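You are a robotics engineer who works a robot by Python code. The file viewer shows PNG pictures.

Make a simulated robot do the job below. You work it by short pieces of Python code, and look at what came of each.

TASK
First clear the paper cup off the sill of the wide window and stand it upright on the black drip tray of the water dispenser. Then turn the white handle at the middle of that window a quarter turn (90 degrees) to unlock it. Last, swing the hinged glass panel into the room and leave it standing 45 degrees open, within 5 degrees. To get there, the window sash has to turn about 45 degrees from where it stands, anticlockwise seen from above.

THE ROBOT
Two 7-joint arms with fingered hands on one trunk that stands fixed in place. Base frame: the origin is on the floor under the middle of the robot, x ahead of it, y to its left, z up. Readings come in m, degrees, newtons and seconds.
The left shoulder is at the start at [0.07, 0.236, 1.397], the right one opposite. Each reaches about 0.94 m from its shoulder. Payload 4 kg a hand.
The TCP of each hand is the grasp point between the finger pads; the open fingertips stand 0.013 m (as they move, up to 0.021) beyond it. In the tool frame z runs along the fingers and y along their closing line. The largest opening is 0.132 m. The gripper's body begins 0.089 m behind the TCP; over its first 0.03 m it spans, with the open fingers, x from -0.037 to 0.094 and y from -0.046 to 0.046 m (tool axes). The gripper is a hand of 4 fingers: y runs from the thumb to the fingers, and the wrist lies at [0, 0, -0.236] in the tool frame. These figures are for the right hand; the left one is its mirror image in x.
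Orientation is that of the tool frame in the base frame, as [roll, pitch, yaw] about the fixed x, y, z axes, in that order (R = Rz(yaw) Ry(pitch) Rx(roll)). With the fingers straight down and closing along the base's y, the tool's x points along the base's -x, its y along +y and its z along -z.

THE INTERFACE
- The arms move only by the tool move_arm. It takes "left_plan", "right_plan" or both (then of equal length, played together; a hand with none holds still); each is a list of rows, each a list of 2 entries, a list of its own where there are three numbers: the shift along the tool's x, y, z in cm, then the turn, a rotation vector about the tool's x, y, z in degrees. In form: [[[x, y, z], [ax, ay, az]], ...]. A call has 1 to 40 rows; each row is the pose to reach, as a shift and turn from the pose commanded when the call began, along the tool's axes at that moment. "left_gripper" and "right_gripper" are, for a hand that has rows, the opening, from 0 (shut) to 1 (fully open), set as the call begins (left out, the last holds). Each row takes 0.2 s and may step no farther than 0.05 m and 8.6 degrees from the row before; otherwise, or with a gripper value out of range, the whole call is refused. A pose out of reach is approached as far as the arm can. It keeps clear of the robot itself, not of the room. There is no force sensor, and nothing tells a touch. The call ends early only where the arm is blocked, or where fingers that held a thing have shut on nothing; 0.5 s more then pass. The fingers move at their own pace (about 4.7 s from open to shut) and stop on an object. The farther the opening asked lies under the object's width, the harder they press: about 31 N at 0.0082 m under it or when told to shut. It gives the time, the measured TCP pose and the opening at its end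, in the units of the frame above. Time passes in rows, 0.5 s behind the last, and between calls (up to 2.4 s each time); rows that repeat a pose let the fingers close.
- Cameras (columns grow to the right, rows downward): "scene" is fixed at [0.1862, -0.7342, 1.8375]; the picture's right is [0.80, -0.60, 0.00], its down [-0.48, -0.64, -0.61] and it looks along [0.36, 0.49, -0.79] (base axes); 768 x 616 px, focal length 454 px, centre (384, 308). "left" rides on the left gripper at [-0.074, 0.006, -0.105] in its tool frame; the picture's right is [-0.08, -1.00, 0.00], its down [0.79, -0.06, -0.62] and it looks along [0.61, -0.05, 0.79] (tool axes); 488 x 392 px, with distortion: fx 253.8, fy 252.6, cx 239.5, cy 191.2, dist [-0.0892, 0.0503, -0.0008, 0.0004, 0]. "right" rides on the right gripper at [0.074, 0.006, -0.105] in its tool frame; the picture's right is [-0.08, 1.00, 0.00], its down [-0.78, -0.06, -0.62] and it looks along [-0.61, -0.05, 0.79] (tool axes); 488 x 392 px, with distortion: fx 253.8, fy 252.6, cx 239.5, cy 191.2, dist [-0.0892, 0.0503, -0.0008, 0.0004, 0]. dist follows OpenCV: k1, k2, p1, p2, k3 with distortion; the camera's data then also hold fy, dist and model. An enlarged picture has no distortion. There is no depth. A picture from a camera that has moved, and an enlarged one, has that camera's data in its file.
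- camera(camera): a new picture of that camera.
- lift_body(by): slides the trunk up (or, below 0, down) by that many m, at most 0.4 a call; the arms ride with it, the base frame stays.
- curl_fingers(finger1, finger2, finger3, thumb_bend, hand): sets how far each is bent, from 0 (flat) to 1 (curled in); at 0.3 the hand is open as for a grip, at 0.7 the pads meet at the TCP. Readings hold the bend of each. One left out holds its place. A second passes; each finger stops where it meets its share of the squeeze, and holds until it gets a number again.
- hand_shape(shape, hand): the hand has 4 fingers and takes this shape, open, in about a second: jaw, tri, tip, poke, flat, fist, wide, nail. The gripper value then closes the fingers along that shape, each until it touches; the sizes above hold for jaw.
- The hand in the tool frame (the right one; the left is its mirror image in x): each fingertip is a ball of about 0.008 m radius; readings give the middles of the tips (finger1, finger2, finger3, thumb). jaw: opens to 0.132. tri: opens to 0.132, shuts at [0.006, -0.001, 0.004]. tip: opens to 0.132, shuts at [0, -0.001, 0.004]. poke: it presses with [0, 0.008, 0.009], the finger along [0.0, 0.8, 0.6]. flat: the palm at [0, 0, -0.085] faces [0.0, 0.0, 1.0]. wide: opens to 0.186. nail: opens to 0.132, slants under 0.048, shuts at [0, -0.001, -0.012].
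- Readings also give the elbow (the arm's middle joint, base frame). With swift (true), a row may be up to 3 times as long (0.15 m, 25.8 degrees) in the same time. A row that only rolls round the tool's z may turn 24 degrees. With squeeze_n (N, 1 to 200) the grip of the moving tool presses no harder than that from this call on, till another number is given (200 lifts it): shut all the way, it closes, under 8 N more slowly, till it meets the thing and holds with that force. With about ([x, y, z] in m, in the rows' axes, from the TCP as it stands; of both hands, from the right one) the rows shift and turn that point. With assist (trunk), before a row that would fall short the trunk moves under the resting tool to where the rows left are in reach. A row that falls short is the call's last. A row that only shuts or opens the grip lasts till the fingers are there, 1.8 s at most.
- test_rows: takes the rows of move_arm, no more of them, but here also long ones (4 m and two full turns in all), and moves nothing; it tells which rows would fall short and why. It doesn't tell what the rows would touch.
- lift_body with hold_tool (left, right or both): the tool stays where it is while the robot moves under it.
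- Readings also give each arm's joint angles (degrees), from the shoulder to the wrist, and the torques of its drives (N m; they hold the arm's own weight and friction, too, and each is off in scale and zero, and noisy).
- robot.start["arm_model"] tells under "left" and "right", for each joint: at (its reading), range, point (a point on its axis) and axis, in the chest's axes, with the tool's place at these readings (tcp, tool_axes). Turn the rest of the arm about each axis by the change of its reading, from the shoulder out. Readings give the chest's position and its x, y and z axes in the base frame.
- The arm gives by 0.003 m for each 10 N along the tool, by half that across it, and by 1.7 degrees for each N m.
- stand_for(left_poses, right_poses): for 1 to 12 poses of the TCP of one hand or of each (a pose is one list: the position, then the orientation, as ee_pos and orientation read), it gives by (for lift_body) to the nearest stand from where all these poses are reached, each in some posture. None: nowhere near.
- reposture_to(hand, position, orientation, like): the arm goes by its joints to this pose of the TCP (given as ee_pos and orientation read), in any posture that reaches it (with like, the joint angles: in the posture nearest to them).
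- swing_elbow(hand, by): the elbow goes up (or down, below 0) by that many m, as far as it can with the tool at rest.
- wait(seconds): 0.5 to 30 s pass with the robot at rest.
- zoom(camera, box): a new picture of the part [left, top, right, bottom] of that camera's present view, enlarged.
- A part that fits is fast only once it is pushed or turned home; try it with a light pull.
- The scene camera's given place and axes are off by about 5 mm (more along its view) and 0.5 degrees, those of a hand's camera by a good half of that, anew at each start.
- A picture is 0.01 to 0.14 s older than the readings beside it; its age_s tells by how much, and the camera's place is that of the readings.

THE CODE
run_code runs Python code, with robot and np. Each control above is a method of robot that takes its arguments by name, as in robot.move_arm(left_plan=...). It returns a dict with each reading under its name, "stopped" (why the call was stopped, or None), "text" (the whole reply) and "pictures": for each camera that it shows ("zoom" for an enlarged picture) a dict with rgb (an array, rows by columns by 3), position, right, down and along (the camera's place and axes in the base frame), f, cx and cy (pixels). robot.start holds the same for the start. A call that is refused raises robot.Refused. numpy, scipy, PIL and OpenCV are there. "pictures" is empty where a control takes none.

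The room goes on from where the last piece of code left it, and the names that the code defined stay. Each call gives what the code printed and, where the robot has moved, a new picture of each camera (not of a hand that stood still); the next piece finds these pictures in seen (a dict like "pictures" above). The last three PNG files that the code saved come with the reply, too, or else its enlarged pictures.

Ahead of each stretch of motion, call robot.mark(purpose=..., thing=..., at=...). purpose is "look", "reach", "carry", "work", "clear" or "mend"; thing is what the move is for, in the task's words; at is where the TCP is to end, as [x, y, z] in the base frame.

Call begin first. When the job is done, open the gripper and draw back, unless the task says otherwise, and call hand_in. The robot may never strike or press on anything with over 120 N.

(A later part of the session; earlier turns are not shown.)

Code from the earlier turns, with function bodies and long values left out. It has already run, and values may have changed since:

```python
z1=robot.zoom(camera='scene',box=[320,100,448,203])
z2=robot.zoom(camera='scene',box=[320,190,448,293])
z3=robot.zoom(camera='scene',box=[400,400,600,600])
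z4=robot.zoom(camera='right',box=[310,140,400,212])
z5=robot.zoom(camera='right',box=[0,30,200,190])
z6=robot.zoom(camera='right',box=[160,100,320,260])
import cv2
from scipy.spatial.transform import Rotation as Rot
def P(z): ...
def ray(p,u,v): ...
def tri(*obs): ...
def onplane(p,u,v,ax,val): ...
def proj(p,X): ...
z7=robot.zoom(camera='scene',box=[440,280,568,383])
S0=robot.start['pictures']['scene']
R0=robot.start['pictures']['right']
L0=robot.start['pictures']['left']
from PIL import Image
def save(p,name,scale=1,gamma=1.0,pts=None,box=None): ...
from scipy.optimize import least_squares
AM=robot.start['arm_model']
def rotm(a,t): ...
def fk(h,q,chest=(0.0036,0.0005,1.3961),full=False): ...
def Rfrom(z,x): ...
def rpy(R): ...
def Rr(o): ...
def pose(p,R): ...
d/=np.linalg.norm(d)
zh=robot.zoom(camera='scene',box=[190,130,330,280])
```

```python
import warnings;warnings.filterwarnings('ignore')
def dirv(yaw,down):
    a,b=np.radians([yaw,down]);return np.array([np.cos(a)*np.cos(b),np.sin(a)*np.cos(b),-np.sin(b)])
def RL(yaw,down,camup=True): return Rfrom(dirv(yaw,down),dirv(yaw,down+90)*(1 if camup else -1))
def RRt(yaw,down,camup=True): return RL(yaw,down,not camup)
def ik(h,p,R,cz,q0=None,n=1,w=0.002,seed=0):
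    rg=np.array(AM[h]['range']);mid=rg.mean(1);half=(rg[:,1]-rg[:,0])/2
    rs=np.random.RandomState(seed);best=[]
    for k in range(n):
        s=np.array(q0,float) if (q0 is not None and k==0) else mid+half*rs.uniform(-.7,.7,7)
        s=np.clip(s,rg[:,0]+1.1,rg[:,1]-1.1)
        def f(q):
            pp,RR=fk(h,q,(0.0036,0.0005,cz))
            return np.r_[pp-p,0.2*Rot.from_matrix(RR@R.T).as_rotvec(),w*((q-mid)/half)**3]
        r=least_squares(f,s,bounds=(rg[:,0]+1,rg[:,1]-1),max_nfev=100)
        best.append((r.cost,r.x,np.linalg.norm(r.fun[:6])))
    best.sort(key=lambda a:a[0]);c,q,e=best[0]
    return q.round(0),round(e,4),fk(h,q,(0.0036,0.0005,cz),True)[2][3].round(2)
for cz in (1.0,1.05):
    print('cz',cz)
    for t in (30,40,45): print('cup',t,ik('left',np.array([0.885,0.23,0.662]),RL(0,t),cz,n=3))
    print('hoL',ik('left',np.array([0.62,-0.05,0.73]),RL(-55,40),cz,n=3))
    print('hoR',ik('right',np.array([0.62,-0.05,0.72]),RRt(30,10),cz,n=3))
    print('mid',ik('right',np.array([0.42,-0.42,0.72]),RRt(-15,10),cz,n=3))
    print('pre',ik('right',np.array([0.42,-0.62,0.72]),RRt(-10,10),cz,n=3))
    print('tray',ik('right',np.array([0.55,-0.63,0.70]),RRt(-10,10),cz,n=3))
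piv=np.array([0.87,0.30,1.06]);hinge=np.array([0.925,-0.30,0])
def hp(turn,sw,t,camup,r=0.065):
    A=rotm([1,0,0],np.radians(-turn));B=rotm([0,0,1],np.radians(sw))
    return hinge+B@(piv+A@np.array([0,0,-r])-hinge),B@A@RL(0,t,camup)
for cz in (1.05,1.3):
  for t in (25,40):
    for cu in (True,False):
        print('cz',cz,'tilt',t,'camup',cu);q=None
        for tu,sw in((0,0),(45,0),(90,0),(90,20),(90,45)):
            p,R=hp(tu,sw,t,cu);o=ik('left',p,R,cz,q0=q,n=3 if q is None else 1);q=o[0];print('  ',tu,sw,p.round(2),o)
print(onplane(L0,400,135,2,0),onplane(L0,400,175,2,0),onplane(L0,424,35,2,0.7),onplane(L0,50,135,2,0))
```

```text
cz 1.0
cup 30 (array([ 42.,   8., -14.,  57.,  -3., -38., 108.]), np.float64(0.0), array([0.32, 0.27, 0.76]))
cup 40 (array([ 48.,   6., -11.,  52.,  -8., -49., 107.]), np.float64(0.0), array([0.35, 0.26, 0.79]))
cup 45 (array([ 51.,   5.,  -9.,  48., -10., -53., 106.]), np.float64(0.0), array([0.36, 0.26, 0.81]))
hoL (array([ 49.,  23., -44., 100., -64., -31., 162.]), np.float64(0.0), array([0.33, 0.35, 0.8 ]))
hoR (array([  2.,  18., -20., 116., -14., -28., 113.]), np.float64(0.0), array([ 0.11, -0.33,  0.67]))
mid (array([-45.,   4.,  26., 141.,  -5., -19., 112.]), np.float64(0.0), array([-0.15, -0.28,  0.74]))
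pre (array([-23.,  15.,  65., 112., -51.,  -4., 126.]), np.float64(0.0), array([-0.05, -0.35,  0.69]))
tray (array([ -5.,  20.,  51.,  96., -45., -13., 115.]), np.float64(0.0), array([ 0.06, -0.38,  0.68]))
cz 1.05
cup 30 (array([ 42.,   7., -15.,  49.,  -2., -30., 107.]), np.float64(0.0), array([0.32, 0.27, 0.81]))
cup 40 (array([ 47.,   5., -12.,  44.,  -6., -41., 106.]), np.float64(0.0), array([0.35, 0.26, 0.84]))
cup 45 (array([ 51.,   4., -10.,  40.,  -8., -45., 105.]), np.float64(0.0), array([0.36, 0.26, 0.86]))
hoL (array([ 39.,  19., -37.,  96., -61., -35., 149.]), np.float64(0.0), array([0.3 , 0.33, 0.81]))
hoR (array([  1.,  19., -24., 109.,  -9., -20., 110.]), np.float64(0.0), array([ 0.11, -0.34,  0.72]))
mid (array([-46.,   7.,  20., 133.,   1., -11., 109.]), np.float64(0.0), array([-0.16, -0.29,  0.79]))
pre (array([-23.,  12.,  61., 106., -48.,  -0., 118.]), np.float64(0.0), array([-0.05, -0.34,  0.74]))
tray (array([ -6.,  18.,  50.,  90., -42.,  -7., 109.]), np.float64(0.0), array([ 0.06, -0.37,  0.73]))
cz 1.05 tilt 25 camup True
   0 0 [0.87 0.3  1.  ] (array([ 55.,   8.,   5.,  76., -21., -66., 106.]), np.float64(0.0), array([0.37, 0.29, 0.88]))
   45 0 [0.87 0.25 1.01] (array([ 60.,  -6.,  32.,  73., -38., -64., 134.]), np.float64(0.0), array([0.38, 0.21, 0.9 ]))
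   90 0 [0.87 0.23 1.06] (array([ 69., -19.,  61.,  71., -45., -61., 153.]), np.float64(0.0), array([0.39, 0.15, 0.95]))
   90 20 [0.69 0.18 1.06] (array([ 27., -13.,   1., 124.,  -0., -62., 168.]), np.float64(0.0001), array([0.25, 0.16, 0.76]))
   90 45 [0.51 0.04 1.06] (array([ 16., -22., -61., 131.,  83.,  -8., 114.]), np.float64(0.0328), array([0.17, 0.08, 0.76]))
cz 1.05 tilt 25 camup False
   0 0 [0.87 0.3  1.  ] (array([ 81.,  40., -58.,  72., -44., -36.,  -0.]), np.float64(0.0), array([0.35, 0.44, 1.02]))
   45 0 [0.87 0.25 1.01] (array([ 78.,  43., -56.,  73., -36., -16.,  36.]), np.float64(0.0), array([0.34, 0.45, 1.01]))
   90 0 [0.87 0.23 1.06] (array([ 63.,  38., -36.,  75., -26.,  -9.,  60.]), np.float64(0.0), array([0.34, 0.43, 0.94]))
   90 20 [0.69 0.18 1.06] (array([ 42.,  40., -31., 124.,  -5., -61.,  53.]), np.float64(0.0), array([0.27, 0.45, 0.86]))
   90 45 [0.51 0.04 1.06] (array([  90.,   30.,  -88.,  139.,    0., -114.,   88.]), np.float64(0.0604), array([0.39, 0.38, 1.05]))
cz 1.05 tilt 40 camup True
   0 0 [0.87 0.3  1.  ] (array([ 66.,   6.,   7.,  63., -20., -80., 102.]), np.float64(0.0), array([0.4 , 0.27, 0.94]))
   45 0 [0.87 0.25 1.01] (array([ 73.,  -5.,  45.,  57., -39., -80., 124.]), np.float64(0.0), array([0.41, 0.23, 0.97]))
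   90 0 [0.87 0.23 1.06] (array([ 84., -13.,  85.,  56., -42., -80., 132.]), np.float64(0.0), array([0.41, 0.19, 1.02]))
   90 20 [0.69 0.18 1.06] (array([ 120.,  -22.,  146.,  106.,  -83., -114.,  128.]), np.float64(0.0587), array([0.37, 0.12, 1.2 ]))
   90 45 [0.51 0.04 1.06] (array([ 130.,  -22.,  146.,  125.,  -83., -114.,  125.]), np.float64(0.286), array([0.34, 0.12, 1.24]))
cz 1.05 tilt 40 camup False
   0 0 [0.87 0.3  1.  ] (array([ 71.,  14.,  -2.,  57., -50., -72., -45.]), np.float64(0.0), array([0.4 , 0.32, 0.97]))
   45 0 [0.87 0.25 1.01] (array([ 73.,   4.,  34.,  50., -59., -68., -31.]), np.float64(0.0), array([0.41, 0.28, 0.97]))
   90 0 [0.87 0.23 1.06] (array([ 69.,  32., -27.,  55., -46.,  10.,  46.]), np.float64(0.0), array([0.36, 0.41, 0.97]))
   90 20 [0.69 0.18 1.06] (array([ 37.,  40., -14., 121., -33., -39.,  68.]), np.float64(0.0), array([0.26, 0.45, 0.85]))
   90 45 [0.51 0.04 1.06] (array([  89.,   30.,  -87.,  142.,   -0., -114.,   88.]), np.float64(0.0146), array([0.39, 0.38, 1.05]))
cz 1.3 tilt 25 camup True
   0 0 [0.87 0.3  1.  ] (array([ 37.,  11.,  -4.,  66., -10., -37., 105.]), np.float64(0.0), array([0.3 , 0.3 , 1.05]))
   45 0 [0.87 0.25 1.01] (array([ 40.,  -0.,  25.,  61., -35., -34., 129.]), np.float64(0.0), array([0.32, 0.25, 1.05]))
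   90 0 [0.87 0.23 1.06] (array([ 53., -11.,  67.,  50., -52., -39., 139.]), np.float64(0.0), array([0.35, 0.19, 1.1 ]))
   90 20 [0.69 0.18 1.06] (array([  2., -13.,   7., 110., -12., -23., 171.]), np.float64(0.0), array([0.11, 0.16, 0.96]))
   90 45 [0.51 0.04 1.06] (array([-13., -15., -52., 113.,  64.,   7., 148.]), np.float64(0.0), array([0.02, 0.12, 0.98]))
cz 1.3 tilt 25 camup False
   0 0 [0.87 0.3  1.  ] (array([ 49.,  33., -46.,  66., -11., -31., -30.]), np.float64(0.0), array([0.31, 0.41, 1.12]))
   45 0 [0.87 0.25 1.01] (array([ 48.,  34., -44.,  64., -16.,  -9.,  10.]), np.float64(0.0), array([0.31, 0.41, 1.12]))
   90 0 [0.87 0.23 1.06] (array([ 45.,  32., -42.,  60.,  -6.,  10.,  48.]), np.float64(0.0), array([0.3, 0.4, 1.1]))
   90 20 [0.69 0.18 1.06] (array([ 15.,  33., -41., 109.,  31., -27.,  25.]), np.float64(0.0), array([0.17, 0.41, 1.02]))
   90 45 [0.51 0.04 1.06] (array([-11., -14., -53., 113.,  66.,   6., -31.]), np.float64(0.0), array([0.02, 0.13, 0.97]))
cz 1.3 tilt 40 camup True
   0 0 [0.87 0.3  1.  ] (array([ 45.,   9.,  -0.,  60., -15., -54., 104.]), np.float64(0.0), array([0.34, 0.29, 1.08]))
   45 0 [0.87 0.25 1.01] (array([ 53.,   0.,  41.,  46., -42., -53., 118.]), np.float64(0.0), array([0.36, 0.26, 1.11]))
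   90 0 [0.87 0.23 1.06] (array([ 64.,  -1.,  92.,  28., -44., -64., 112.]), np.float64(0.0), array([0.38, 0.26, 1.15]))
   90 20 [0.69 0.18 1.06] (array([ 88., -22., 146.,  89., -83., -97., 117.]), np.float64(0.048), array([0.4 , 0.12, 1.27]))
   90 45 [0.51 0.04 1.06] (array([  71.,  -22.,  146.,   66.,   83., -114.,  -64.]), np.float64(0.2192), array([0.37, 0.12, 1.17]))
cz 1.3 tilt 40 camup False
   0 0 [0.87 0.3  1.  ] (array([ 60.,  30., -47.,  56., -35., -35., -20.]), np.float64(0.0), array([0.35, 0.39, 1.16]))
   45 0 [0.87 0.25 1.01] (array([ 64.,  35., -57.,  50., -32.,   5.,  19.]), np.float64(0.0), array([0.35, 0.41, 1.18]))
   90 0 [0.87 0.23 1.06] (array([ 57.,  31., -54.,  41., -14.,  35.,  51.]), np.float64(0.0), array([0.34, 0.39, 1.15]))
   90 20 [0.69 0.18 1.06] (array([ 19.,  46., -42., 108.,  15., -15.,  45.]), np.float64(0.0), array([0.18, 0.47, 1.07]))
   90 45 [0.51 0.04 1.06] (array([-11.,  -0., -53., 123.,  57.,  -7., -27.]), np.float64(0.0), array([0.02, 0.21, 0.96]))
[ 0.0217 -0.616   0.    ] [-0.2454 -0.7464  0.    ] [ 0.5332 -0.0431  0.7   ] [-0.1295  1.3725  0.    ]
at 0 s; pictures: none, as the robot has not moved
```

```python
last=robot.start
def cur(h,r=None):
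    r=r or last
    return np.array(r[h+'_ee_pos']),Rr(r[h+'_orientation'])
def rows(base,poses):
    p0,R0_=base
    return [[(R0_.T@(np.array(p)-p0)*100).round(3).tolist(),Rot.from_matrix(R0_.T@R).as_rotvec(degrees=True).round(3).tolist()] for p,R in poses]
up=np.array([0,0,0.35])
Lp=[(np.array([0.78,0.23,0.75])+up,RL(0,40)),(np.array([0.885,0.23,0.662])+up,RL(0,40)),(np.array([0.85,0.22,0.71])+up,RL(0,40)),(np.array([0.62,-0.05,0.73])+up,RL(-55,40))]
t=robot.test_rows(left_plan=rows(cur('left'),Lp));print(t)
q=AM['left']['at']
for p,R in Lp:
    o=ik('left',p,R,1.396,q0=q);q=o[0];print(o)
Rp=[(np.array([0.5,-0.15,0.72])+up,RRt(30,10))]
print(rows(cur('right'),Rp))
t=robot.test_rows(right_plan=rows(cur('right'),Rp));print(t)
```

```text
{'stopped': None, 'text': 'left hand would fall short: row 1, 2, 3, 4 (row 1: joint 1, 2 at its end (1 is at the shoulder); short by 0.037 m and 5.0 degrees; another posture of the arm reaches the last pose; with assist the robot looks for a place from which the rows are in reach)\nleft fingertips at the last pose, as now bent (base frame): [[0.69, -0.023, 1.095], [0.682, -0.011, 1.077], [0.673, 0.001, 1.059], [0.558, -0.097, 1.077]]', 'left hand would fall short': 'row 1, 2, 3, 4 (row 1: joint 1, 2 at its end (1 is at the shoulder); short by 0.037 m and 5.0 degrees; another posture of the arm reaches the last pose; with assist the robot looks for a place from which the rows are in reach)', 'left fingertips at the last pose, as now bent (base frame)': [[0.69, -0.023, 1.095], [0.682, -0.011, 1.077], [0.673, 0.001, 1.059], [0.558, -0.097, 1.077]], 'pictures': {}}
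(array([ -65.,  146.,   35.,   94.,  -16.,  -21., -127.]), np.float64(0.0356), array([0.35, 0.41, 1.5 ]))
(array([ -65.,  146.,   27.,   87.,   -6.,  -12., -129.]), np.float64(0.1557), array([0.35, 0.42, 1.5 ]))
(array([ -65.,  146.,   31.,   89.,   -9.,  -14., -129.]), np.float64(0.1058), array([0.35, 0.42, 1.5 ]))
(array([ -65.,  146.,   41.,  113.,   -2.,   -8., -164.]), np.float64(0.086), array([0.35, 0.41, 1.5 ]))
[[[-11.757, -0.233, 21.23], [-99.687, 26.752, 118.536]]]
{'stopped': None, 'text': 'right hand would fall short: row 1 (row 1: joint 1 at its end (1 is at the shoulder); short by 0.045 m and 29.0 degrees; another posture of the arm reaches the last pose; with assist the robot looks for a place from which the rows are in reach)\nright fingertips at the last pose, as now bent (base frame): [[0.544, -0.211, 1.093], [0.54, -0.213, 1.07], [0.537, -0.214, 1.047], [0.465, -0.084, 1.071]]', 'right hand would fall short': 'row 1 (row 1: joint 1 at its end (1 is at the shoulder); short by 0.045 m and 29.0 degrees; another posture of the arm reaches the last pose; with assist the robot looks for a place from which the rows are in reach)', 'right fingertips at the last pose, as now bent (base frame)': [[0.544, -0.211, 1.093], [0.54, -0.213, 1.07], [0.537, -0.214, 1.047], [0.465, -0.084, 1.071]], 'pictures': {}}
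at 0 s; pictures: scene
```

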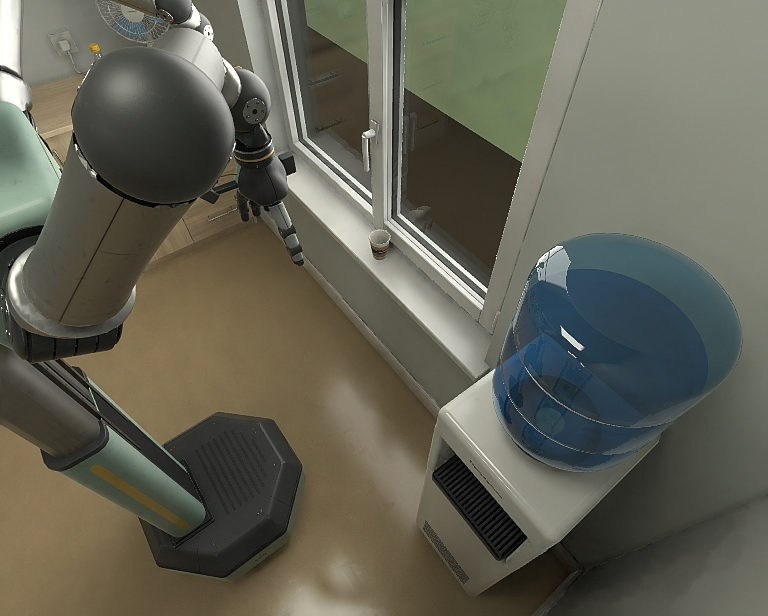

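```python
cz=1.046
pL=np.array([0.72,0.23,0.79]);qL=ik('left',pL,RL(0,40),cz,q0=[30,15,-15,80,0,-40,106]);print(qL)
pR=np.array([0.47,-0.16,0.72]);qR=ik('right',pR,RRt(30,0),cz,q0=[1,19,-24,109,-9,-20,110]);print(qR)
for h,q1 in(('left',qL[0]),('right',qR[0])):
    q0=np.array(AM[h]['at'])
    for s in np.linspace(0,1,9):
        p,R,pts=fk(h,q0+(q1-q0)*s,(0,0,cz),True);print(h,p.round(2),R[:,2].round(2),pts[3].round(2))
# cup dimensions from the scene picture
c=np.array([0.8856,0.2302,0.69])
print(onplane(z2,293,281,2,0.69),onplane(z2,423,281,2,0.69))
for z in (0.59,0.60,0.61): print(z,onplane(z2,359,391,2,z),onplane(z2,317,391,2,z),onplane(z2,401,391,2,z),onplane(z4,205,197,2,z))
print(onplane(z2,358,281,2,0.69),onplane(z4,249,274,2,0.69))
```

```text
(array([ 24.,   2.,  -1., 105., -10., -79., 101.]), np.float64(0.0), array([0.24, 0.25, 0.74]))
(array([-11.,  59., -48., 124.,  34.,   4., 123.]), np.float64(0.0), array([ 0.05, -0.52,  0.85]))
left [0.48 0.33 0.85] [ 0.  0. -1.] [0.23 0.47 1.25]
left [0.54 0.38 0.86] [ 0.34 -0.13 -0.93] [0.17 0.53 1.2 ]
left [0.59 0.43 0.88] [ 0.63 -0.15 -0.76] [0.12 0.57 1.12]
left [0.62 0.48 0.88] [ 0.82 -0.08 -0.57] [0.09 0.58 1.02]
left [0.64 0.51 0.87] [ 0.91  0.04 -0.42] [0.09 0.56 0.93]
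left [0.66 0.51 0.83] [ 0.91  0.17 -0.37] [0.11 0.51 0.84]
left [0.68 0.46 0.8 ] [ 0.88  0.22 -0.42] [0.14 0.44 0.78]
left [0.71 0.36 0.78] [ 0.83  0.16 -0.53] [0.19 0.35 0.74]
left [0.71 0.22 0.79] [ 0.77 -0.01 -0.64] [0.24 0.25 0.74]
right [ 0.38 -0.15  0.93] [ 0.  0. -1.] [ 0.22 -0.41  1.31]
right [ 0.41 -0.16  0.92] [ 0.02  0.25 -0.97] [ 0.2  -0.46  1.27]
right [ 0.44 -0.18  0.9 ] [ 0.09  0.49 -0.87] [ 0.18 -0.51  1.23]
right [ 0.46 -0.19  0.88] [ 0.2   0.68 -0.71] [ 0.15 -0.55  1.17]
right [ 0.48 -0.2   0.86] [ 0.35  0.79 -0.51] [ 0.12 -0.57  1.11]
right [ 0.49 -0.21  0.83] [ 0.5   0.81 -0.3 ] [ 0.1  -0.58  1.04]
right [ 0.49 -0.2   0.8 ] [ 0.65  0.75 -0.13] [ 0.08 -0.58  0.97]
right [ 0.49 -0.19  0.76] [ 0.77  0.63 -0.02] [ 0.06 -0.56  0.91]
right [ 0.47 -0.16  0.73] [0.87 0.5  0.01] [ 0.05 -0.52  0.85]
[0.8597 0.2591 0.69  ] [0.9225 0.2121 0.69  ]
0.59 [0.8939 0.2396 0.59  ] [0.8725 0.2555 0.59  ] [0.9152 0.2236 0.59  ] [0.8865 0.2324 0.59  ]
0.6 [0.8882 0.2318 0.6   ] [0.867  0.2476 0.6   ] [0.9093 0.216  0.6   ] [0.8793 0.2276 0.6   ]
0.61 [0.8825 0.224  0.61  ] [0.8615 0.2396 0.61  ] [0.9035 0.2083 0.61  ] [0.872  0.2229 0.61  ]
[0.8911 0.2356 0.69  ] [0.88   0.2266 0.69  ]
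at 0 s; pictures: none, as the robot has not moved
```

```python
pL=np.array([0.76,0.23,0.765]);qL=ik('left',pL,RL(0,40),cz,q0=[30,15,-15,80,0,-40,106]);print(qL)
robot.mark(purpose='reach',thing='paper cup',at=[0.885,0.23,0.662])
last=robot.lift_body(by=-0.35);print(last['text'])
sR1=robot.camera(camera='right')['pictures']['right']
last=robot.reposture_to(hand='left',position=pL.tolist(),orientation=rpy(RL(0,40)).tolist(),like=[35,15,-15,90,-15,-62,105]);print(last['text'])
```

```text
(array([ 28.,   6.,  -3.,  94., -13., -72., 107.]), np.float64(0.0), array([0.26, 0.27, 0.76]))
time: 4.5
left_ee_pos: [0.4849, 0.3352, 0.843]
left_orientation: [-179.8, -0.1, -180.0]
left_opening: 0.1317
left_shape: jaw
left_bend: [0.3, 0.3, 0.3, 0.3]
left_fingertips: [[-0.0232, 0.0737, 0.0049], [-0.0002, 0.0745, 0.0059], [0.0229, 0.074, 0.0049], [-0.0005, -0.076, 0.0046]]
left_joint angles: [-33.3, 136.0, 29.7, 112.8, -62.2, 28.7, -124.9]
left_joint torques: [19.28, 8.41, 9.32, -5.57, 0.02, 0.03, -0.04]
left_elbow: [0.2349, 0.4672, 1.2485]
right_ee_pos: [0.3817, -0.1487, 0.9326]
right_orientation: [-179.9, -0.1, 180.0]
right_opening: 0.1318
right_shape: jaw
right_bend: [0.3, 0.3, 0.3, 0.3]
right_fingertips: [[0.0228, 0.074, 0.0049], [-0.0004, 0.074, 0.0051], [-0.0235, 0.0741, 0.0054], [-0.0001, -0.075, 0.0043]]
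right_joint angles: [-28.4, 146.5, 58.5, 130.3, -62.2, 41.8, 93.0]
right_joint torques: [9.59, 3.85, 5.39, -5.36, 0.13, -0.06, 0.05]
right_elbow: [0.2308, -0.4028, 1.3061]
trunk travel left (down, up): [-0.526, 0.414]
chest position: [0.0024, -0.0002, 1.0462]
chest axes: [[1.0, 0.0, -0.0029], [0.0, 1.0, -0.0005], [0.0029, 0.0005, 1.0]]
time: 10.8
left_ee_pos: [0.7598, 0.2306, 0.766]
left_orientation: [179.7, 50.1, 179.9]
left_opening: 0.1318
left_shape: jaw
left_bend: [0.3, 0.3, 0.3, 0.3]
left_fingertips: [[-0.0232, 0.0737, 0.0049], [-0.0002, 0.0745, 0.0059], [0.0229, 0.074, 0.0049], [-0.0005, -0.076, 0.0046]]
left_joint angles: [28.1, 7.1, -4.3, 95.1, -15.0, -71.8, 110.9]
left_joint torques: [24.01, 2.27, 2.24, 11.55, 0.41, 0.66, -0.06]
left_elbow: [0.2618, 0.2772, 0.7543]
right_ee_pos: [0.382, -0.1502, 0.9317]
right_orientation: [-179.9, -0.1, 180.0]
right_opening: 0.1318
right_shape: jaw
right_bend: [0.3, 0.3, 0.3, 0.3]
right_fingertips: [[0.0228, 0.074, 0.0049], [-0.0004, 0.074, 0.0051], [-0.0235, 0.0741, 0.0054], [-0.0001, -0.075, 0.0043]]
right_joint angles: [-28.5, 146.5, 58.5, 130.3, -62.2, 41.7, 93.0]
right_joint torques: [10.14, 3.44, 5.17, -5.26, 0.11, -0.02, 0.03]
right_elbow: [0.2308, -0.4028, 1.3061]
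trunk travel left (down, up): [-0.526, 0.414]
chest position: [0.0033, -0.0003, 1.0453]
chest axes: [[1.0, 0.0, -0.0031], [0.0, 1.0, 0.0001], [0.0031, -0.0001, 1.0]]
at 11 s; pictures: scene, right, left
```

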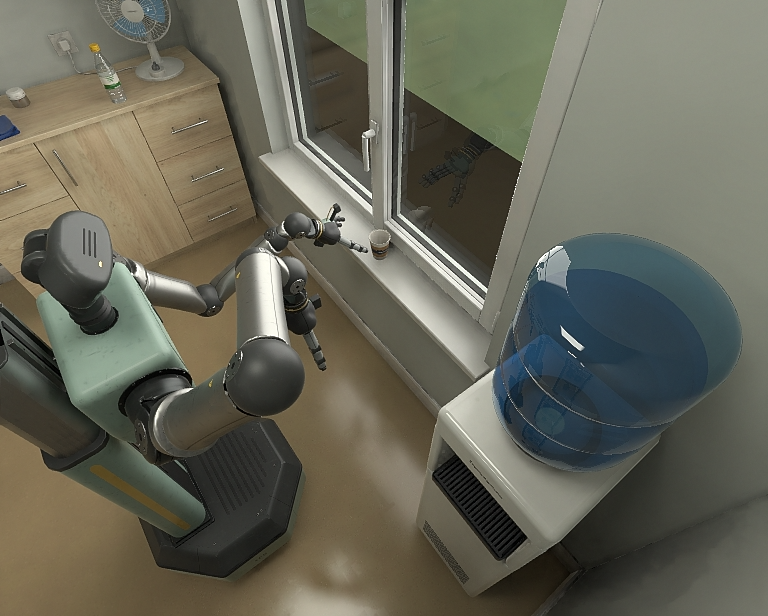

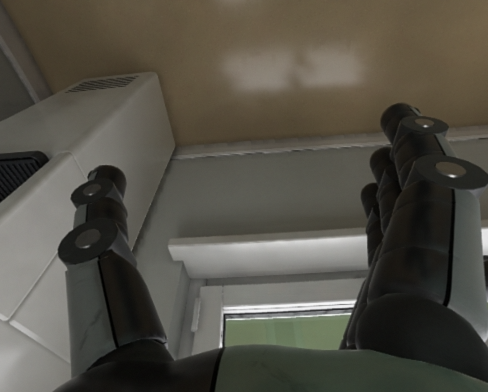

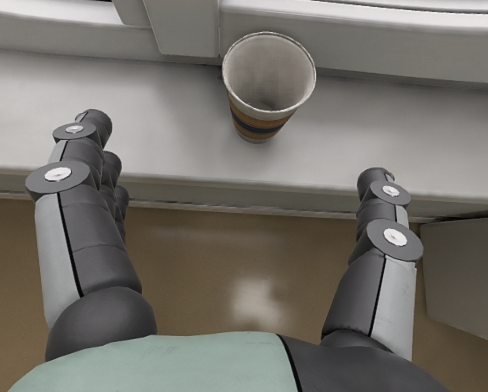

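```python
sL1=seen['left'];sR1=seen['right'];sS1=seen['scene']
zc=robot.zoom(camera='left',box=[195,20,345,150])
zr1=robot.zoom(camera='right',box=[150,220,310,350])
zl1=robot.zoom(camera='left',box=[100,0,250,120])
```

```text
at 11 s; pictures: 068_zoom.png, 069_zoom.png, 070_zoom.png
```

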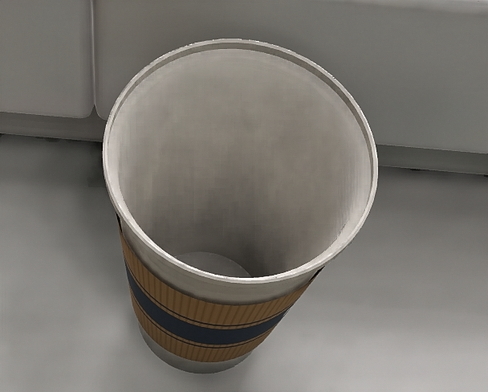

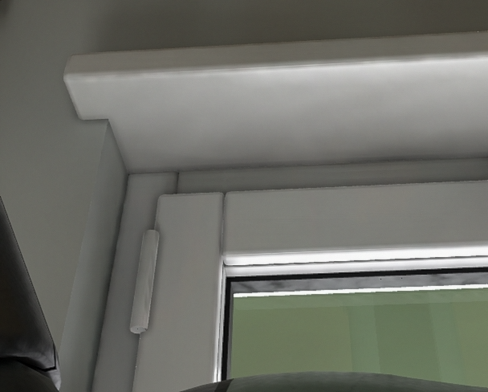

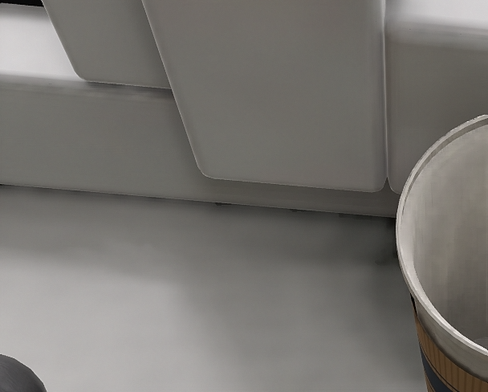

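```python
def circ(p,uv,z):
    X=np.array([onplane(p,u,v,2,z) for u,v in uv])[:,:2]
    A=np.c_[2*X,np.ones(len(X))];s=np.linalg.lstsq(A,(X**2).sum(1),rcond=None)[0]
    r=np.sqrt(s[2]+s[0]**2+s[1]**2);return s[:2].round(4),round(r,4),np.abs(np.linalg.norm(X-s[:2],axis=1)-r).max().round(4)
rimL=[(102,150),(230,38),(378,165),(245,283),(140,74),(335,78),(338,253),(140,238)]
rimS=[(292.5,281),(423,281),(358,234.5),(358,328)]
for z in (0.68,0.685,0.69,0.695,0.70): print(z,circ(zc,rimL,z),circ(z2,rimS,z),circ(z4,[(188,287),(235,321),(268,227),(208,252)],z))
for z in (0.595,0.60,0.605,0.61): print(z,circ(zc,[(142,335),(160,359),(200,373),(235,366),(252,353)],z))
print('joint',tri((zl1,387,186),(zc,95,113),(z4,300,272)))
print('sill corner',tri((z7,216,588),(z6,122,170),(zr1,64,75)),tri((z6,122,170),(zr1,64,75)))
print('sill/wall corner',tri((z7,266,485),(z6,145,204),(zr1,107,119)),tri((z6,145,204),(zr1,107,119)))
print('hinge top',tri((z7,351,193),(z6,166,302),(zr1,138,330)),tri((z6,166,302),(zr1,138,330)))
print('hinge bottom',tri((z7,320,295),(z6,171,264),(zr1,151,232)),tri((z6,171,264),(zr1,151,232)))
print('sash bottom joint',tri((z7,233,249),(z6,214,247),(zr1,225,193)),tri((z6,214,247),(zr1,225,193)))
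for z in (0.64,0.645,0.65): print(onplane(zl1,387,190,2,z),onplane(zl1,200,178,2,z),onplane(sL1,487,82,2,z))
```

```text
0.68 (array([0.8935, 0.204 ]), np.float64(0.0458), np.float64(0.0006)) (array([0.8974, 0.2445]), np.float64(0.0402), np.float64(0.0004)) (array([0.8897, 0.2332]), np.float64(0.0406), np.float64(0.0007))
0.685 (array([0.8895, 0.2048]), np.float64(0.0447), np.float64(0.0006)) (array([0.8943, 0.2403]), np.float64(0.04), np.float64(0.0005)) (array([0.8856, 0.2305]), np.float64(0.0403), np.float64(0.0007))
0.69 (array([0.8855, 0.2056]), np.float64(0.0436), np.float64(0.0006)) (array([0.8912, 0.2361]), np.float64(0.0399), np.float64(0.0005)) (array([0.8815, 0.2278]), np.float64(0.0401), np.float64(0.0007))
0.695 (array([0.8816, 0.2064]), np.float64(0.0425), np.float64(0.0005)) (array([0.8881, 0.2318]), np.float64(0.0397), np.float64(0.0005)) (array([0.8774, 0.2252]), np.float64(0.0398), np.float64(0.0007))
0.7 (array([0.8776, 0.2071]), np.float64(0.0414), np.float64(0.0006)) (array([0.8851, 0.2276]), np.float64(0.0395), np.float64(0.0005)) (array([0.8733, 0.2225]), np.float64(0.0395), np.float64(0.0007))
0.595 (array([0.8811, 0.2066]), np.float64(0.0289), np.float64(0.0003))
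0.6 (array([0.8782, 0.2071]), np.float64(0.0282), np.float64(0.0003))
0.605 (array([0.8757, 0.2076]), np.float64(0.0278), np.float64(0.0002))
0.61 (array([0.8731, 0.2082]), np.float64(0.0273), np.float64(0.0003))
joint (array([0.8722, 0.2504, 0.7127]), [0.0039, 0.0038, 0.0077])
sill corner (array([ 0.8032, -0.3679,  0.6109]), [0.0058, 0.006, 0.0016]) (array([ 0.7873, -0.3621,  0.625 ]), [0.0001, 0.0001])
sill/wall corner (array([ 0.8642, -0.3418,  0.6155]), [0.0053, 0.0045, 0.0013]) (array([ 0.8533, -0.3393,  0.6231]), [0.0, 0.0])
hinge top (array([ 0.9226, -0.3005,  0.7779]), [0.0049, 0.0055, 0.0008]) (array([ 0.9082, -0.2978,  0.7847]), [0.0007, 0.0007])
hinge bottom (array([ 0.9234, -0.3017,  0.6942]), [0.0033, 0.0043, 0.001]) (array([ 0.9107, -0.2989,  0.7023]), [0.0008, 0.0008])
sash bottom joint (array([ 0.9317, -0.2376,  0.6533]), [0.0053, 0.0066, 0.0014]) (array([ 0.9117, -0.2352,  0.6671]), [0.0007, 0.0007])
[0.9375 0.2568 0.64  ] [0.9356 0.3244 0.64  ] [ 0.9373 -0.07    0.64  ]
[0.9333 0.2564 0.645 ] [0.9314 0.3227 0.645 ] [ 0.9331 -0.0639  0.645 ]
[0.929 0.256 0.65 ] [0.9273 0.3209 0.65  ] [ 0.9288 -0.0577  0.65  ]
at 11 s; pictures: none, as the robot has not moved
```

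```python
# bundle adjustment: obs = name -> list of (camera, view id, picture, u, v)
OBS={
'sillc':[('s',0,z7,216,588),('r',1,z6,122,170),('r',2,zr1,64,75)],
'sillw':[('s',0,z7,266,485),('r',1,z6,145,204),('r',2,zr1,107,119)],
'htop':[('s',0,z7,351,193),('r',1,z6,166,302),('r',2,zr1,138,330)],
'hbot':[('s',0,z7,320,295),('r',1,z6,171,264),('r',2,zr1,151,232)],
'sj':[('s',0,z7,233,249),('r',1,z6,214,247),('r',2,zr1,225,193)],
'tray1':[('s',0,z3,178,228),('r',1,z5,286,156)],
'tray2':[('s',0,z3,385,491),('r',1,z5,92,175)],
'dtop':[('s',0,z3,212,30),('r',1,z5,175,292)],
'v1':[('s',0,z3,155,371),('r',1,z5,379,84),('r',2,sR1,130,83.5)],
'v2':[('s',0,z3,289,550),('r',1,z5,266,95),('r',2,sR1,66,91)],
'rim':[('s',0,z2,*proj(z2,[0.8912,0.2361,0.69])[0]),('r',1,z4,*proj(z4,[0.8815,0.2278,0.69])[0]),('l',3,zc,*proj(zc,[0.8855,0.2056,0.69])[0])],
'stile':[('s',0,z2,324,213),('l',3,zl1,201,177)],
}
def corr(p,d):
    p=dict(P(p));C=np.stack([p['right'],p['down'],p['along']],1)
    C2=C@Rot.from_rotvec(d[3:]).as_matrix()
    p['position']=p['position']+C@d[:3];p['right'],p['down'],p['along']=C2.T
    return p
def BA(OBS,known={},verbose=True):
    names=list(OBS);views=sorted({o[1] for n in names for o in OBS[n] if o[0]!='s'})
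    x0=np.r_[np.zeros(18+6*len(views)),np.concatenate([known[n][0] if n in known else tri(*[o[2:] for o in OBS[n]])[0] for n in names])]
    sg={'s':np.r_[.005,.005,.008,[np.radians(.5)]*3],'r':np.r_[[.003]*3,[np.radians(.3)]*3],'l':np.r_[[.003]*3,[np.radians(.3)]*3]}
    sv=np.r_[[.0007]*3,[np.radians(.08)]*3]
    def un(x):
        return dict(zip('srl',x[:18].reshape(3,6))),dict(zip(views,x[18:18+6*len(views)].reshape(-1,6))),dict(zip(names,x[18+6*len(views):].reshape(-1,3)))
    def f(x):
        C,V,X=un(x);r=[C[k]/sg[k] for k in C]+[V[k]/sv for k in V]
        for n in names:
            if n in known: r.append((X[n]-known[n][0])/known[n][1])
            for c,v,p,u,w in OBS[n]:
                pc=corr(p,C[c]+(V[v] if c!='s' else 0));dist=np.linalg.norm(X[n]-pc['position'])
                s=np.hypot(1.0,0.0015*pc['f']/dist)
                r.append((proj(pc,X[n])[0]-[u,w])/s)
        return np.concatenate(r)
    s=least_squares(f,x0,loss='soft_l1',x_scale=0.01);C,V,X=un(s.x)
    if verbose:
        print('cost',s.cost)
        for k in C: print(k,(C[k][:3]*1000).round(1),np.degrees(C[k][3:]).round(2))
        for n in names: print(n,X[n].round(4))
    return C,V,X
C,V,X=BA(OBS)
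for z in (0.70,0.705,0.71,0.715): print(z,circ(corr(zc,C['l']+V[3]),rimL,z),circ(corr(z2,C['s']),rimS,z))
for z in (0.61,0.615,0.62): print(z,circ(corr(zc,C['l']+V[3]),[(142,335),(160,359),(200,373),(235,366),(252,353)],z))
d=np.r_[X['rim'][:2]-[0.069,-0.236],0];print(np.linalg.norm(d))
print([robot.stand_for(right_poses=[pose(np.r_[X['rim'][:2],0.67],Rfrom(d+[0,0,dz],[0,0,1]))])['text'] for dz in (-0.01,-0.05,-0.1)])
```

```text
cost 7.695083733158118
s [-4.3  1.6 -2.1] [-0.03 -0.4  -0.17]
r [0.4 2.3 1. ] [0.01 0.12 0.05]
l [0.4 0.8 0.2] [-0.02  0.    0.02]
sillc [ 0.7929 -0.3624  0.6215]
sillw [ 0.8521 -0.3362  0.6267]
htop [ 0.91   -0.2955  0.786 ]
hbot [ 0.9097 -0.2965  0.7045]
sj [ 0.9171 -0.2337  0.6657]
tray1 [ 0.496  -0.5101  0.6552]
tray2 [ 0.4963 -0.7501  0.6593]
dtop [ 0.514  -0.483   0.9668]
v1 [ 0.5025 -0.5242  0.1826]
v2 [ 0.5028 -0.7364  0.192 ]
rim [0.8535 0.2109 0.7284]
stile [0.8964 0.3072 0.6863]
0.7 (array([0.8764, 0.2066]), np.float64(0.0413), np.float64(0.0006)) (array([0.87  , 0.2349]), np.float64(0.0395), np.float64(0.0005))
0.705 (array([0.8725, 0.2074]), np.float64(0.0402), np.float64(0.0005)) (array([0.8669, 0.2307]), np.float64(0.0394), np.float64(0.0005))
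0.71 (array([0.8685, 0.2082]), np.float64(0.0391), np.float64(0.0005)) (array([0.8639, 0.2264]), np.float64(0.0392), np.float64(0.0004))
0.715 (array([0.8645, 0.2089]), np.float64(0.038), np.float64(0.0005)) (array([0.8609, 0.2222]), np.float64(0.039), np.float64(0.0004))
0.61 (array([0.872 , 0.2076]), np.float64(0.0273), np.float64(0.0003))
0.615 (array([0.8694, 0.2081]), np.float64(0.0267), np.float64(0.0003))
0.62 (array([0.8669, 0.2087]), np.float64(0.0263), np.float64(0.0002))
0.9028476709901709
['by: -0.3', 'by: -0.3', 'by: -0.3']
at 11 s; pictures: scene
```

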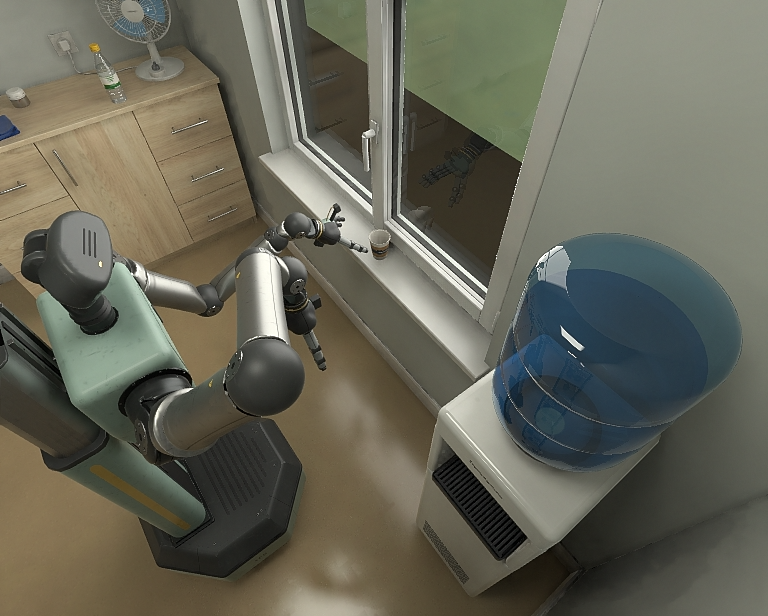

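```python
def tips(h,r=None):
    r=r or last;p,R=cur(h,r);return p+np.array(r[h+'_fingertips'])@R.T
st1=last
zt1=robot.zoom(camera='scene',box=[290,180,418,283])
zt2=robot.zoom(camera='scene',box=[250,285,378,388])
save(zt1,'a.png',1.5,0.7,pts=tips('left'));save(zt2,'b.png',1.5,0.6,pts=tips('right'));save(sL1,'c.png',2.5,0.7,pts=tips('left'))
print(proj(zt1,tips('left'))*1.5,proj(zt2,tips('right'))*1.5,proj(zh,tips('right',robot.start)))
```

```text
[[460.62955778 360.63021257]
 [432.67595518 410.26675889]
 [403.18602871 460.56236682]
 [656.60133364 634.47451067]] [[264.52145585 396.03549837]
 [339.65649393 354.79870275]
 [413.19647059 314.34775924]
 [626.46695425 734.16822916]] [[317.07896296 363.27120523]
 [364.34654909 342.82667729]
 [410.39608305 322.94102671]
 [530.42416474 535.64120666]]
at 11 s; pictures: a.png, b.png, c.png
```

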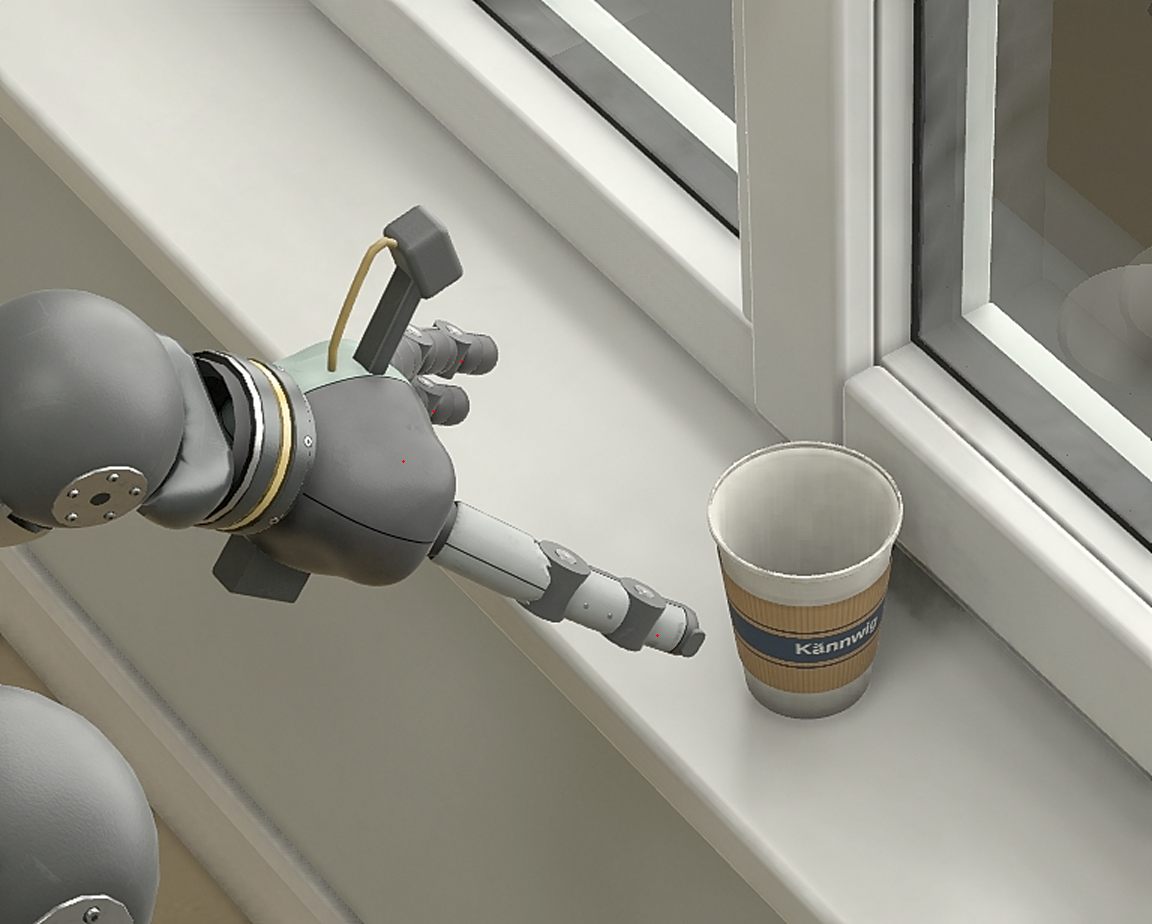

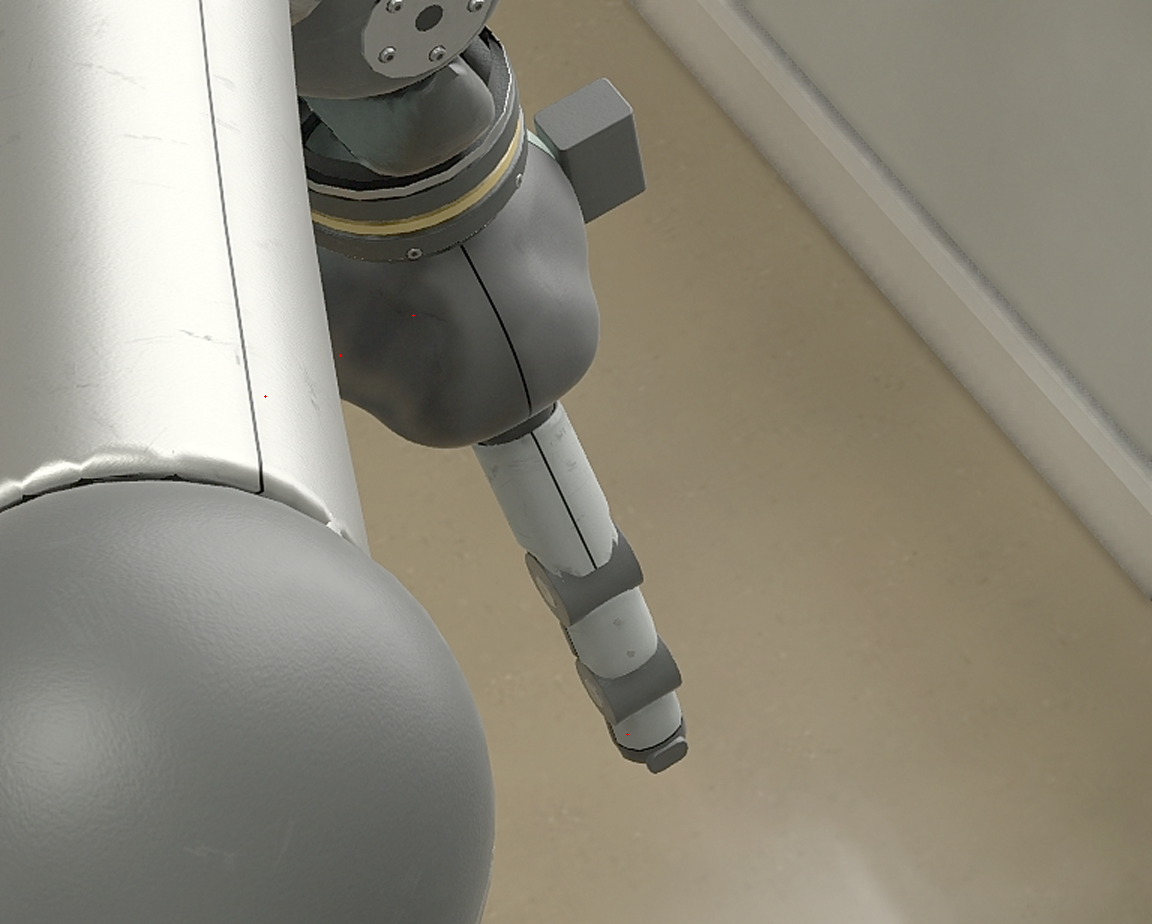

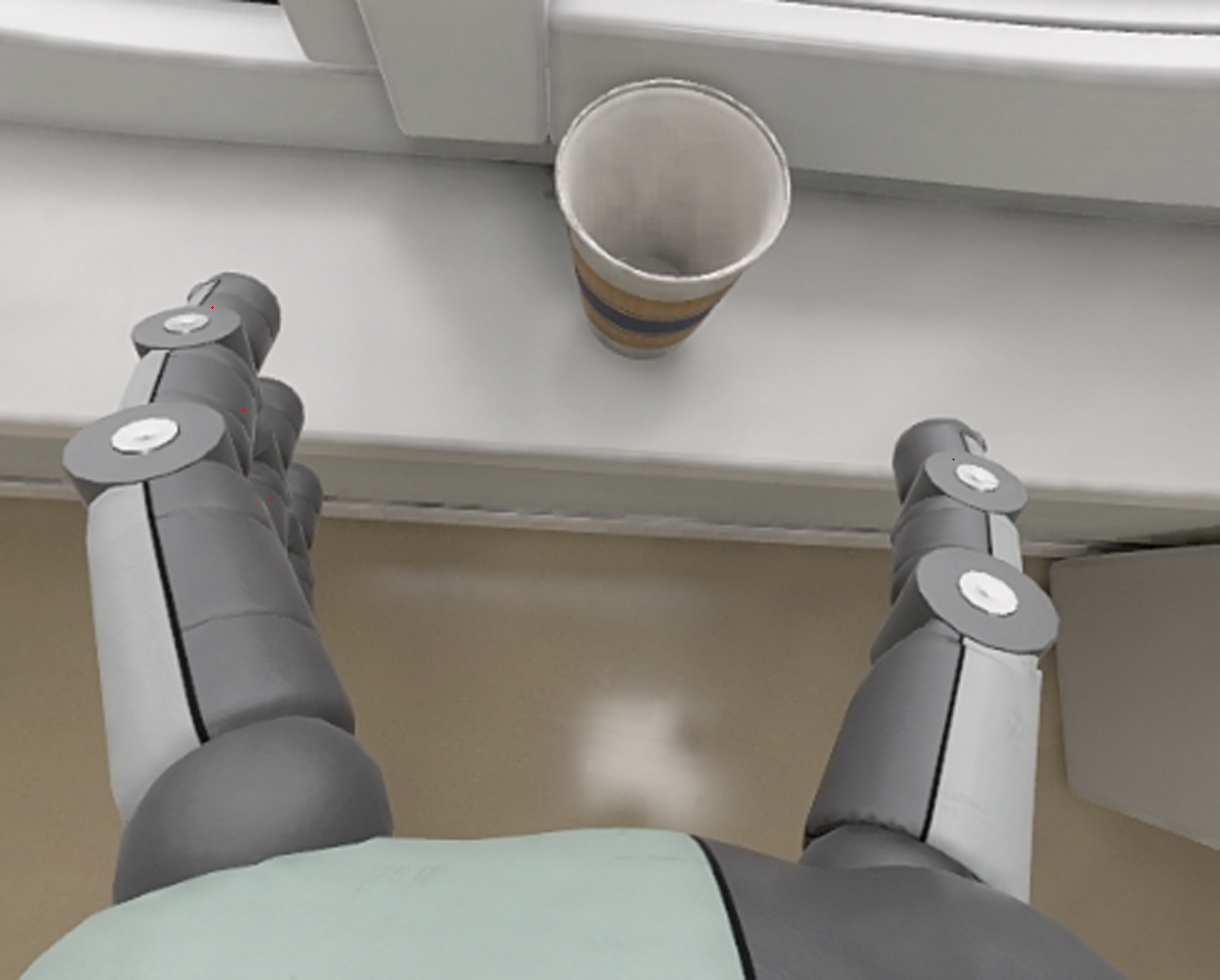

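```python
OBS.pop('rim')
for nm,e in dict(rimA=[0,1,0],rimB=[0,-1,0],rimC=[1,0,0],rimD=[-1,0,0]).items():
    e=np.array(e)
    OBS[nm]=[('s',0,z2,*proj(z2,np.array([0.8912,0.2361,0.69])+e*.0399)[0]),('r',1,z4,*proj(z4,np.array([0.8815,0.2278,0.69])+e*.0401)[0]),('l',3,zc,*proj(zc,np.array([0.8855,0.2056,0.69])+e*.0436)[0])]
KN={'lf1':(tips('left',st1)[0],.001),'lth':(tips('left',st1)[3],.001),'rth':(tips('right',st1)[3],.001),'rth0':(tips('right',robot.start)[3],.001),'rf10':(tips('right',robot.start)[0],.001)}
OBS['lf1']=[('s',0,zt1,477/1.5,353/1.5)];OBS['lth']=[('s',0,zt1,679/1.5,630/1.5)];OBS['rth']=[('s',0,zt2,651/1.5,728/1.5)];OBS['rth0']=[('s',0,zh,538,531)];OBS['rf10']=[('s',0,zh,323,359)]
C,V,X=BA(OBS,KN)
for z in (0.71,0.715,0.72,0.725): print(z,circ(corr(zc,C['l']+V[3]),rimL,z),circ(corr(z2,C['s']),rimS,z))
for z in (0.615,0.62,0.625,0.63): print(z,circ(corr(zc,C['l']+V[3]),[(142,335),(160,359),(200,373),(235,366),(252,353)],z),onplane(corr(sL1,C['l']+V[3]),240,181,2,z),onplane(corr(z2,C['s']),240,420,2,z),onplane(corr(zr1,C['r']+V[2]),400,57,2,z))
for xy in ([0.86,0.21],[0.865,0.21],[0.87,0.21]):
  d=np.r_[np.array(xy)-[0.069,-0.236],0];print(np.linalg.norm(d))
  print([robot.stand_for(right_poses=[pose(np.r_[xy,0.675],Rfrom(d+[0,0,dz],[0,0,1]))])['text'] for dz in (-0.01,-0.1)])
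```

```text
cost 10.663681871710791
s [-0.7  1.4  3.7] [-0.04 -0.28  0.15]
r [-0.9  4.3  3.3] [-0.01 -0.    0.13]
l [-0.6 -0.8 -1.5] [ 0.08 -0.02 -0.01]
sillc [ 0.7957 -0.3656  0.6212]
sillw [ 0.8551 -0.3398  0.6261]
htop [ 0.9135 -0.2993  0.785 ]
hbot [ 0.9131 -0.3003  0.7036]
sj [ 0.921  -0.2376  0.6644]
tray1 [ 0.4981 -0.5114  0.6578]
tray2 [ 0.4973 -0.75    0.6626]
dtop [ 0.5167 -0.4851  0.9675]
v1 [ 0.5041 -0.5252  0.1885]
v2 [ 0.5034 -0.7361  0.1979]
stile [0.9128 0.3149 0.6706]
rimA [0.8619 0.2481 0.7227]
rimB [0.8641 0.1732 0.7196]
rimC [0.9016 0.2109 0.7203]
rimD [0.8251 0.211  0.7211]
lf1 [0.7781 0.3045 0.7809]
lth [0.7639 0.1543 0.763 ]
rth [ 0.3822 -0.2253  0.9275]
rth0 [ 0.3828 -0.2222  1.2784]
rf10 [ 0.3597 -0.0732  1.2776]
0.71 (array([0.8719, 0.2093]), np.float64(0.0397), np.float64(0.0005)) (array([0.8699, 0.2202]), np.float64(0.039), np.float64(0.0004))
0.715 (array([0.8679, 0.21  ]), np.float64(0.0385), np.float64(0.0005)) (array([0.8669, 0.216 ]), np.float64(0.0388), np.float64(0.0004))
0.72 (array([0.8639, 0.2108]), np.float64(0.0374), np.float64(0.0005)) (array([0.8639, 0.2118]), np.float64(0.0387), np.float64(0.0004))
0.725 (array([0.8599, 0.2116]), np.float64(0.0363), np.float64(0.0005)) (array([0.8608, 0.2075]), np.float64(0.0385), np.float64(0.0004))
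0.615 (array([0.8722, 0.2094]), np.float64(0.0269), np.float64(0.0003)) [0.7991 0.2248 0.615 ] [0.7975 0.246  0.615 ] [ 0.8035 -0.0733  0.615 ]
0.62 (array([0.8698, 0.2098]), np.float64(0.0266), np.float64(0.0003)) [0.7978 0.225  0.62  ] [0.795  0.2419 0.62  ] [ 0.7977 -0.0741  0.62  ]
0.625 (array([0.8671, 0.2103]), np.float64(0.026), np.float64(0.0003)) [0.7965 0.2253 0.625 ] [0.7925 0.2379 0.625 ] [ 0.7919 -0.075   0.625 ]
0.63 (array([0.8644, 0.2109]), np.float64(0.0255), np.float64(0.0002)) [0.7952 0.2255 0.63  ] [0.79   0.2339 0.63  ] [ 0.7861 -0.0759  0.63  ]
0.908073234932073
['by: -0.4', 'by: None']
0.9124319152682023
['by: None', 'by: None']
0.9167971422294028
['by: None', 'by: None']
at 11 s; pictures: scene
```

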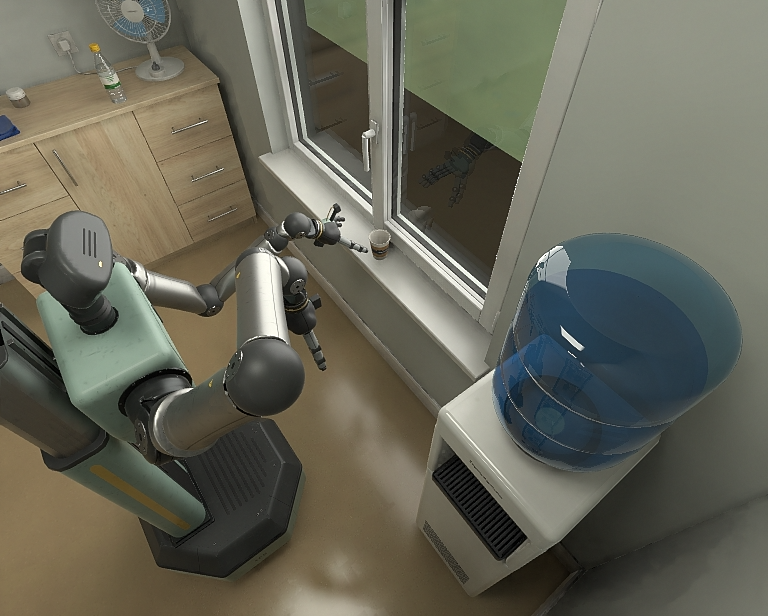

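```python
from scipy.interpolate import PchipInterpolator
from scipy.spatial.transform import Slerp
CMD={'left':(pL.copy(),RL(0,40))}
def path(start,wps,step=0.035,astep=7.0,n=None,nmin=3):
    ps=np.array([start[0]]+[w[0] for w in wps],float);Rs=Rot.from_matrix(np.array([start[1]]+[w[1] for w in wps]))
    seg=np.array([max(np.linalg.norm(ps[i+1]-ps[i])/step,np.degrees((Rs[i+1]*Rs[i].inv()).magnitude())/astep,1e-3) for i in range(len(wps))])
    s=np.r_[0,np.cumsum(seg)]
    n=n or max(nmin,int(np.ceil(s[-1]))+2)
    v=np.ones(n);v[0]=0.5;v[-1]=0.35
    if n>3: v[-2]=0.7
    t=np.clip(np.cumsum(v)/v.sum()*s[-1],0,s[-1])
    return list(zip(PchipInterpolator(s,ps)(t),Slerp(s,Rs)(t).as_matrix()))
def show(r,hs):
    print('t',r['time'],'stopped',r['stopped'],'chest',r['chest position'])
    for h in hs:
        p,R=cur(h,r)
        print(h,p,r[h+'_orientation'],'err',((p-CMD[h][0])*1000).round(1),Rot.from_matrix(R@CMD[h][1].T).as_rotvec(degrees=True).round(1),'open',r[h+'_opening'],r[h+'_bend'])
        print('  q',r[h+'_joint angles'],'tau',r[h+'_joint torques'],'elbow',r[h+'_elbow']);print('  tips',r[h+'_fingertips'])
    for k in r:
        if k not in robot.start: print(k,':',r[k])
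def move(left=None,right=None,**kw):
    global last
    hs=[]
    if left is not None: kw['left_plan']=rows(CMD['left'],left);hs.append('left')
    if right is not None: kw['right_plan']=rows(CMD['right'],right);hs.append('right')
    last=robot.move_arm(**kw)
    if left is not None: CMD['left']=left[-1]
    if right is not None: CMD['right']=right[-1]
    show(last,hs);return last
def test(left=None,right=None):
    kw={}
    if left is not None: kw['left_plan']=rows(CMD['left'],left)
    if right is not None: kw['right_plan']=rows(CMD['right'],right)
    print(robot.test_rows(**kw)['text'])
def Rx(a): return rotm([1,0,0],np.radians(a))
def Rz(a): return rotm([0,0,1],np.radians(a))
RgL=Rx(-7)@RL(0,40);pgL=np.array([0.866,0.211,0.689])
hoL=(np.array([0.62,-0.05,0.746]),Rz(-50)@RgL)
inL=path(CMD['left'],[(pgL-RgL[:,2]*0.07,RgL),(pgL,RgL)],step=0.025)
outL=path((pgL,RgL),[(pgL+[-0.012,0,0.03],RgL),hoL])
test(left=inL+outL)
RgR=Rx(7)@RRt(0,0)
pR=np.array([0.62,-0.05,0.725])-dirv(35,0)*0.12
print(ik('right',pR,Rz(35)@RgR,cz,q0=[1,19,-24,109,-9,-20,110]))
print(ik('left',*hoL,cz,q0=last['left_joint angles']))
```

```text
every row is in reach
left fingertips at the last pose, as now bent (base frame): [[0.69, -0.016, 0.751], [0.678, -0.006, 0.734], [0.667, 0.004, 0.716], [0.564, -0.101, 0.753]]
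(array([-20.,  20.,  -4., 119., -23.,   1., 115.]), np.float64(0.0), array([-0.01, -0.35,  0.73]))
(array([ 41.,  19., -36.,  97., -64., -34., 161.]), np.float64(0.0), array([0.31, 0.33, 0.81]))
at 11 s; pictures: scene
```

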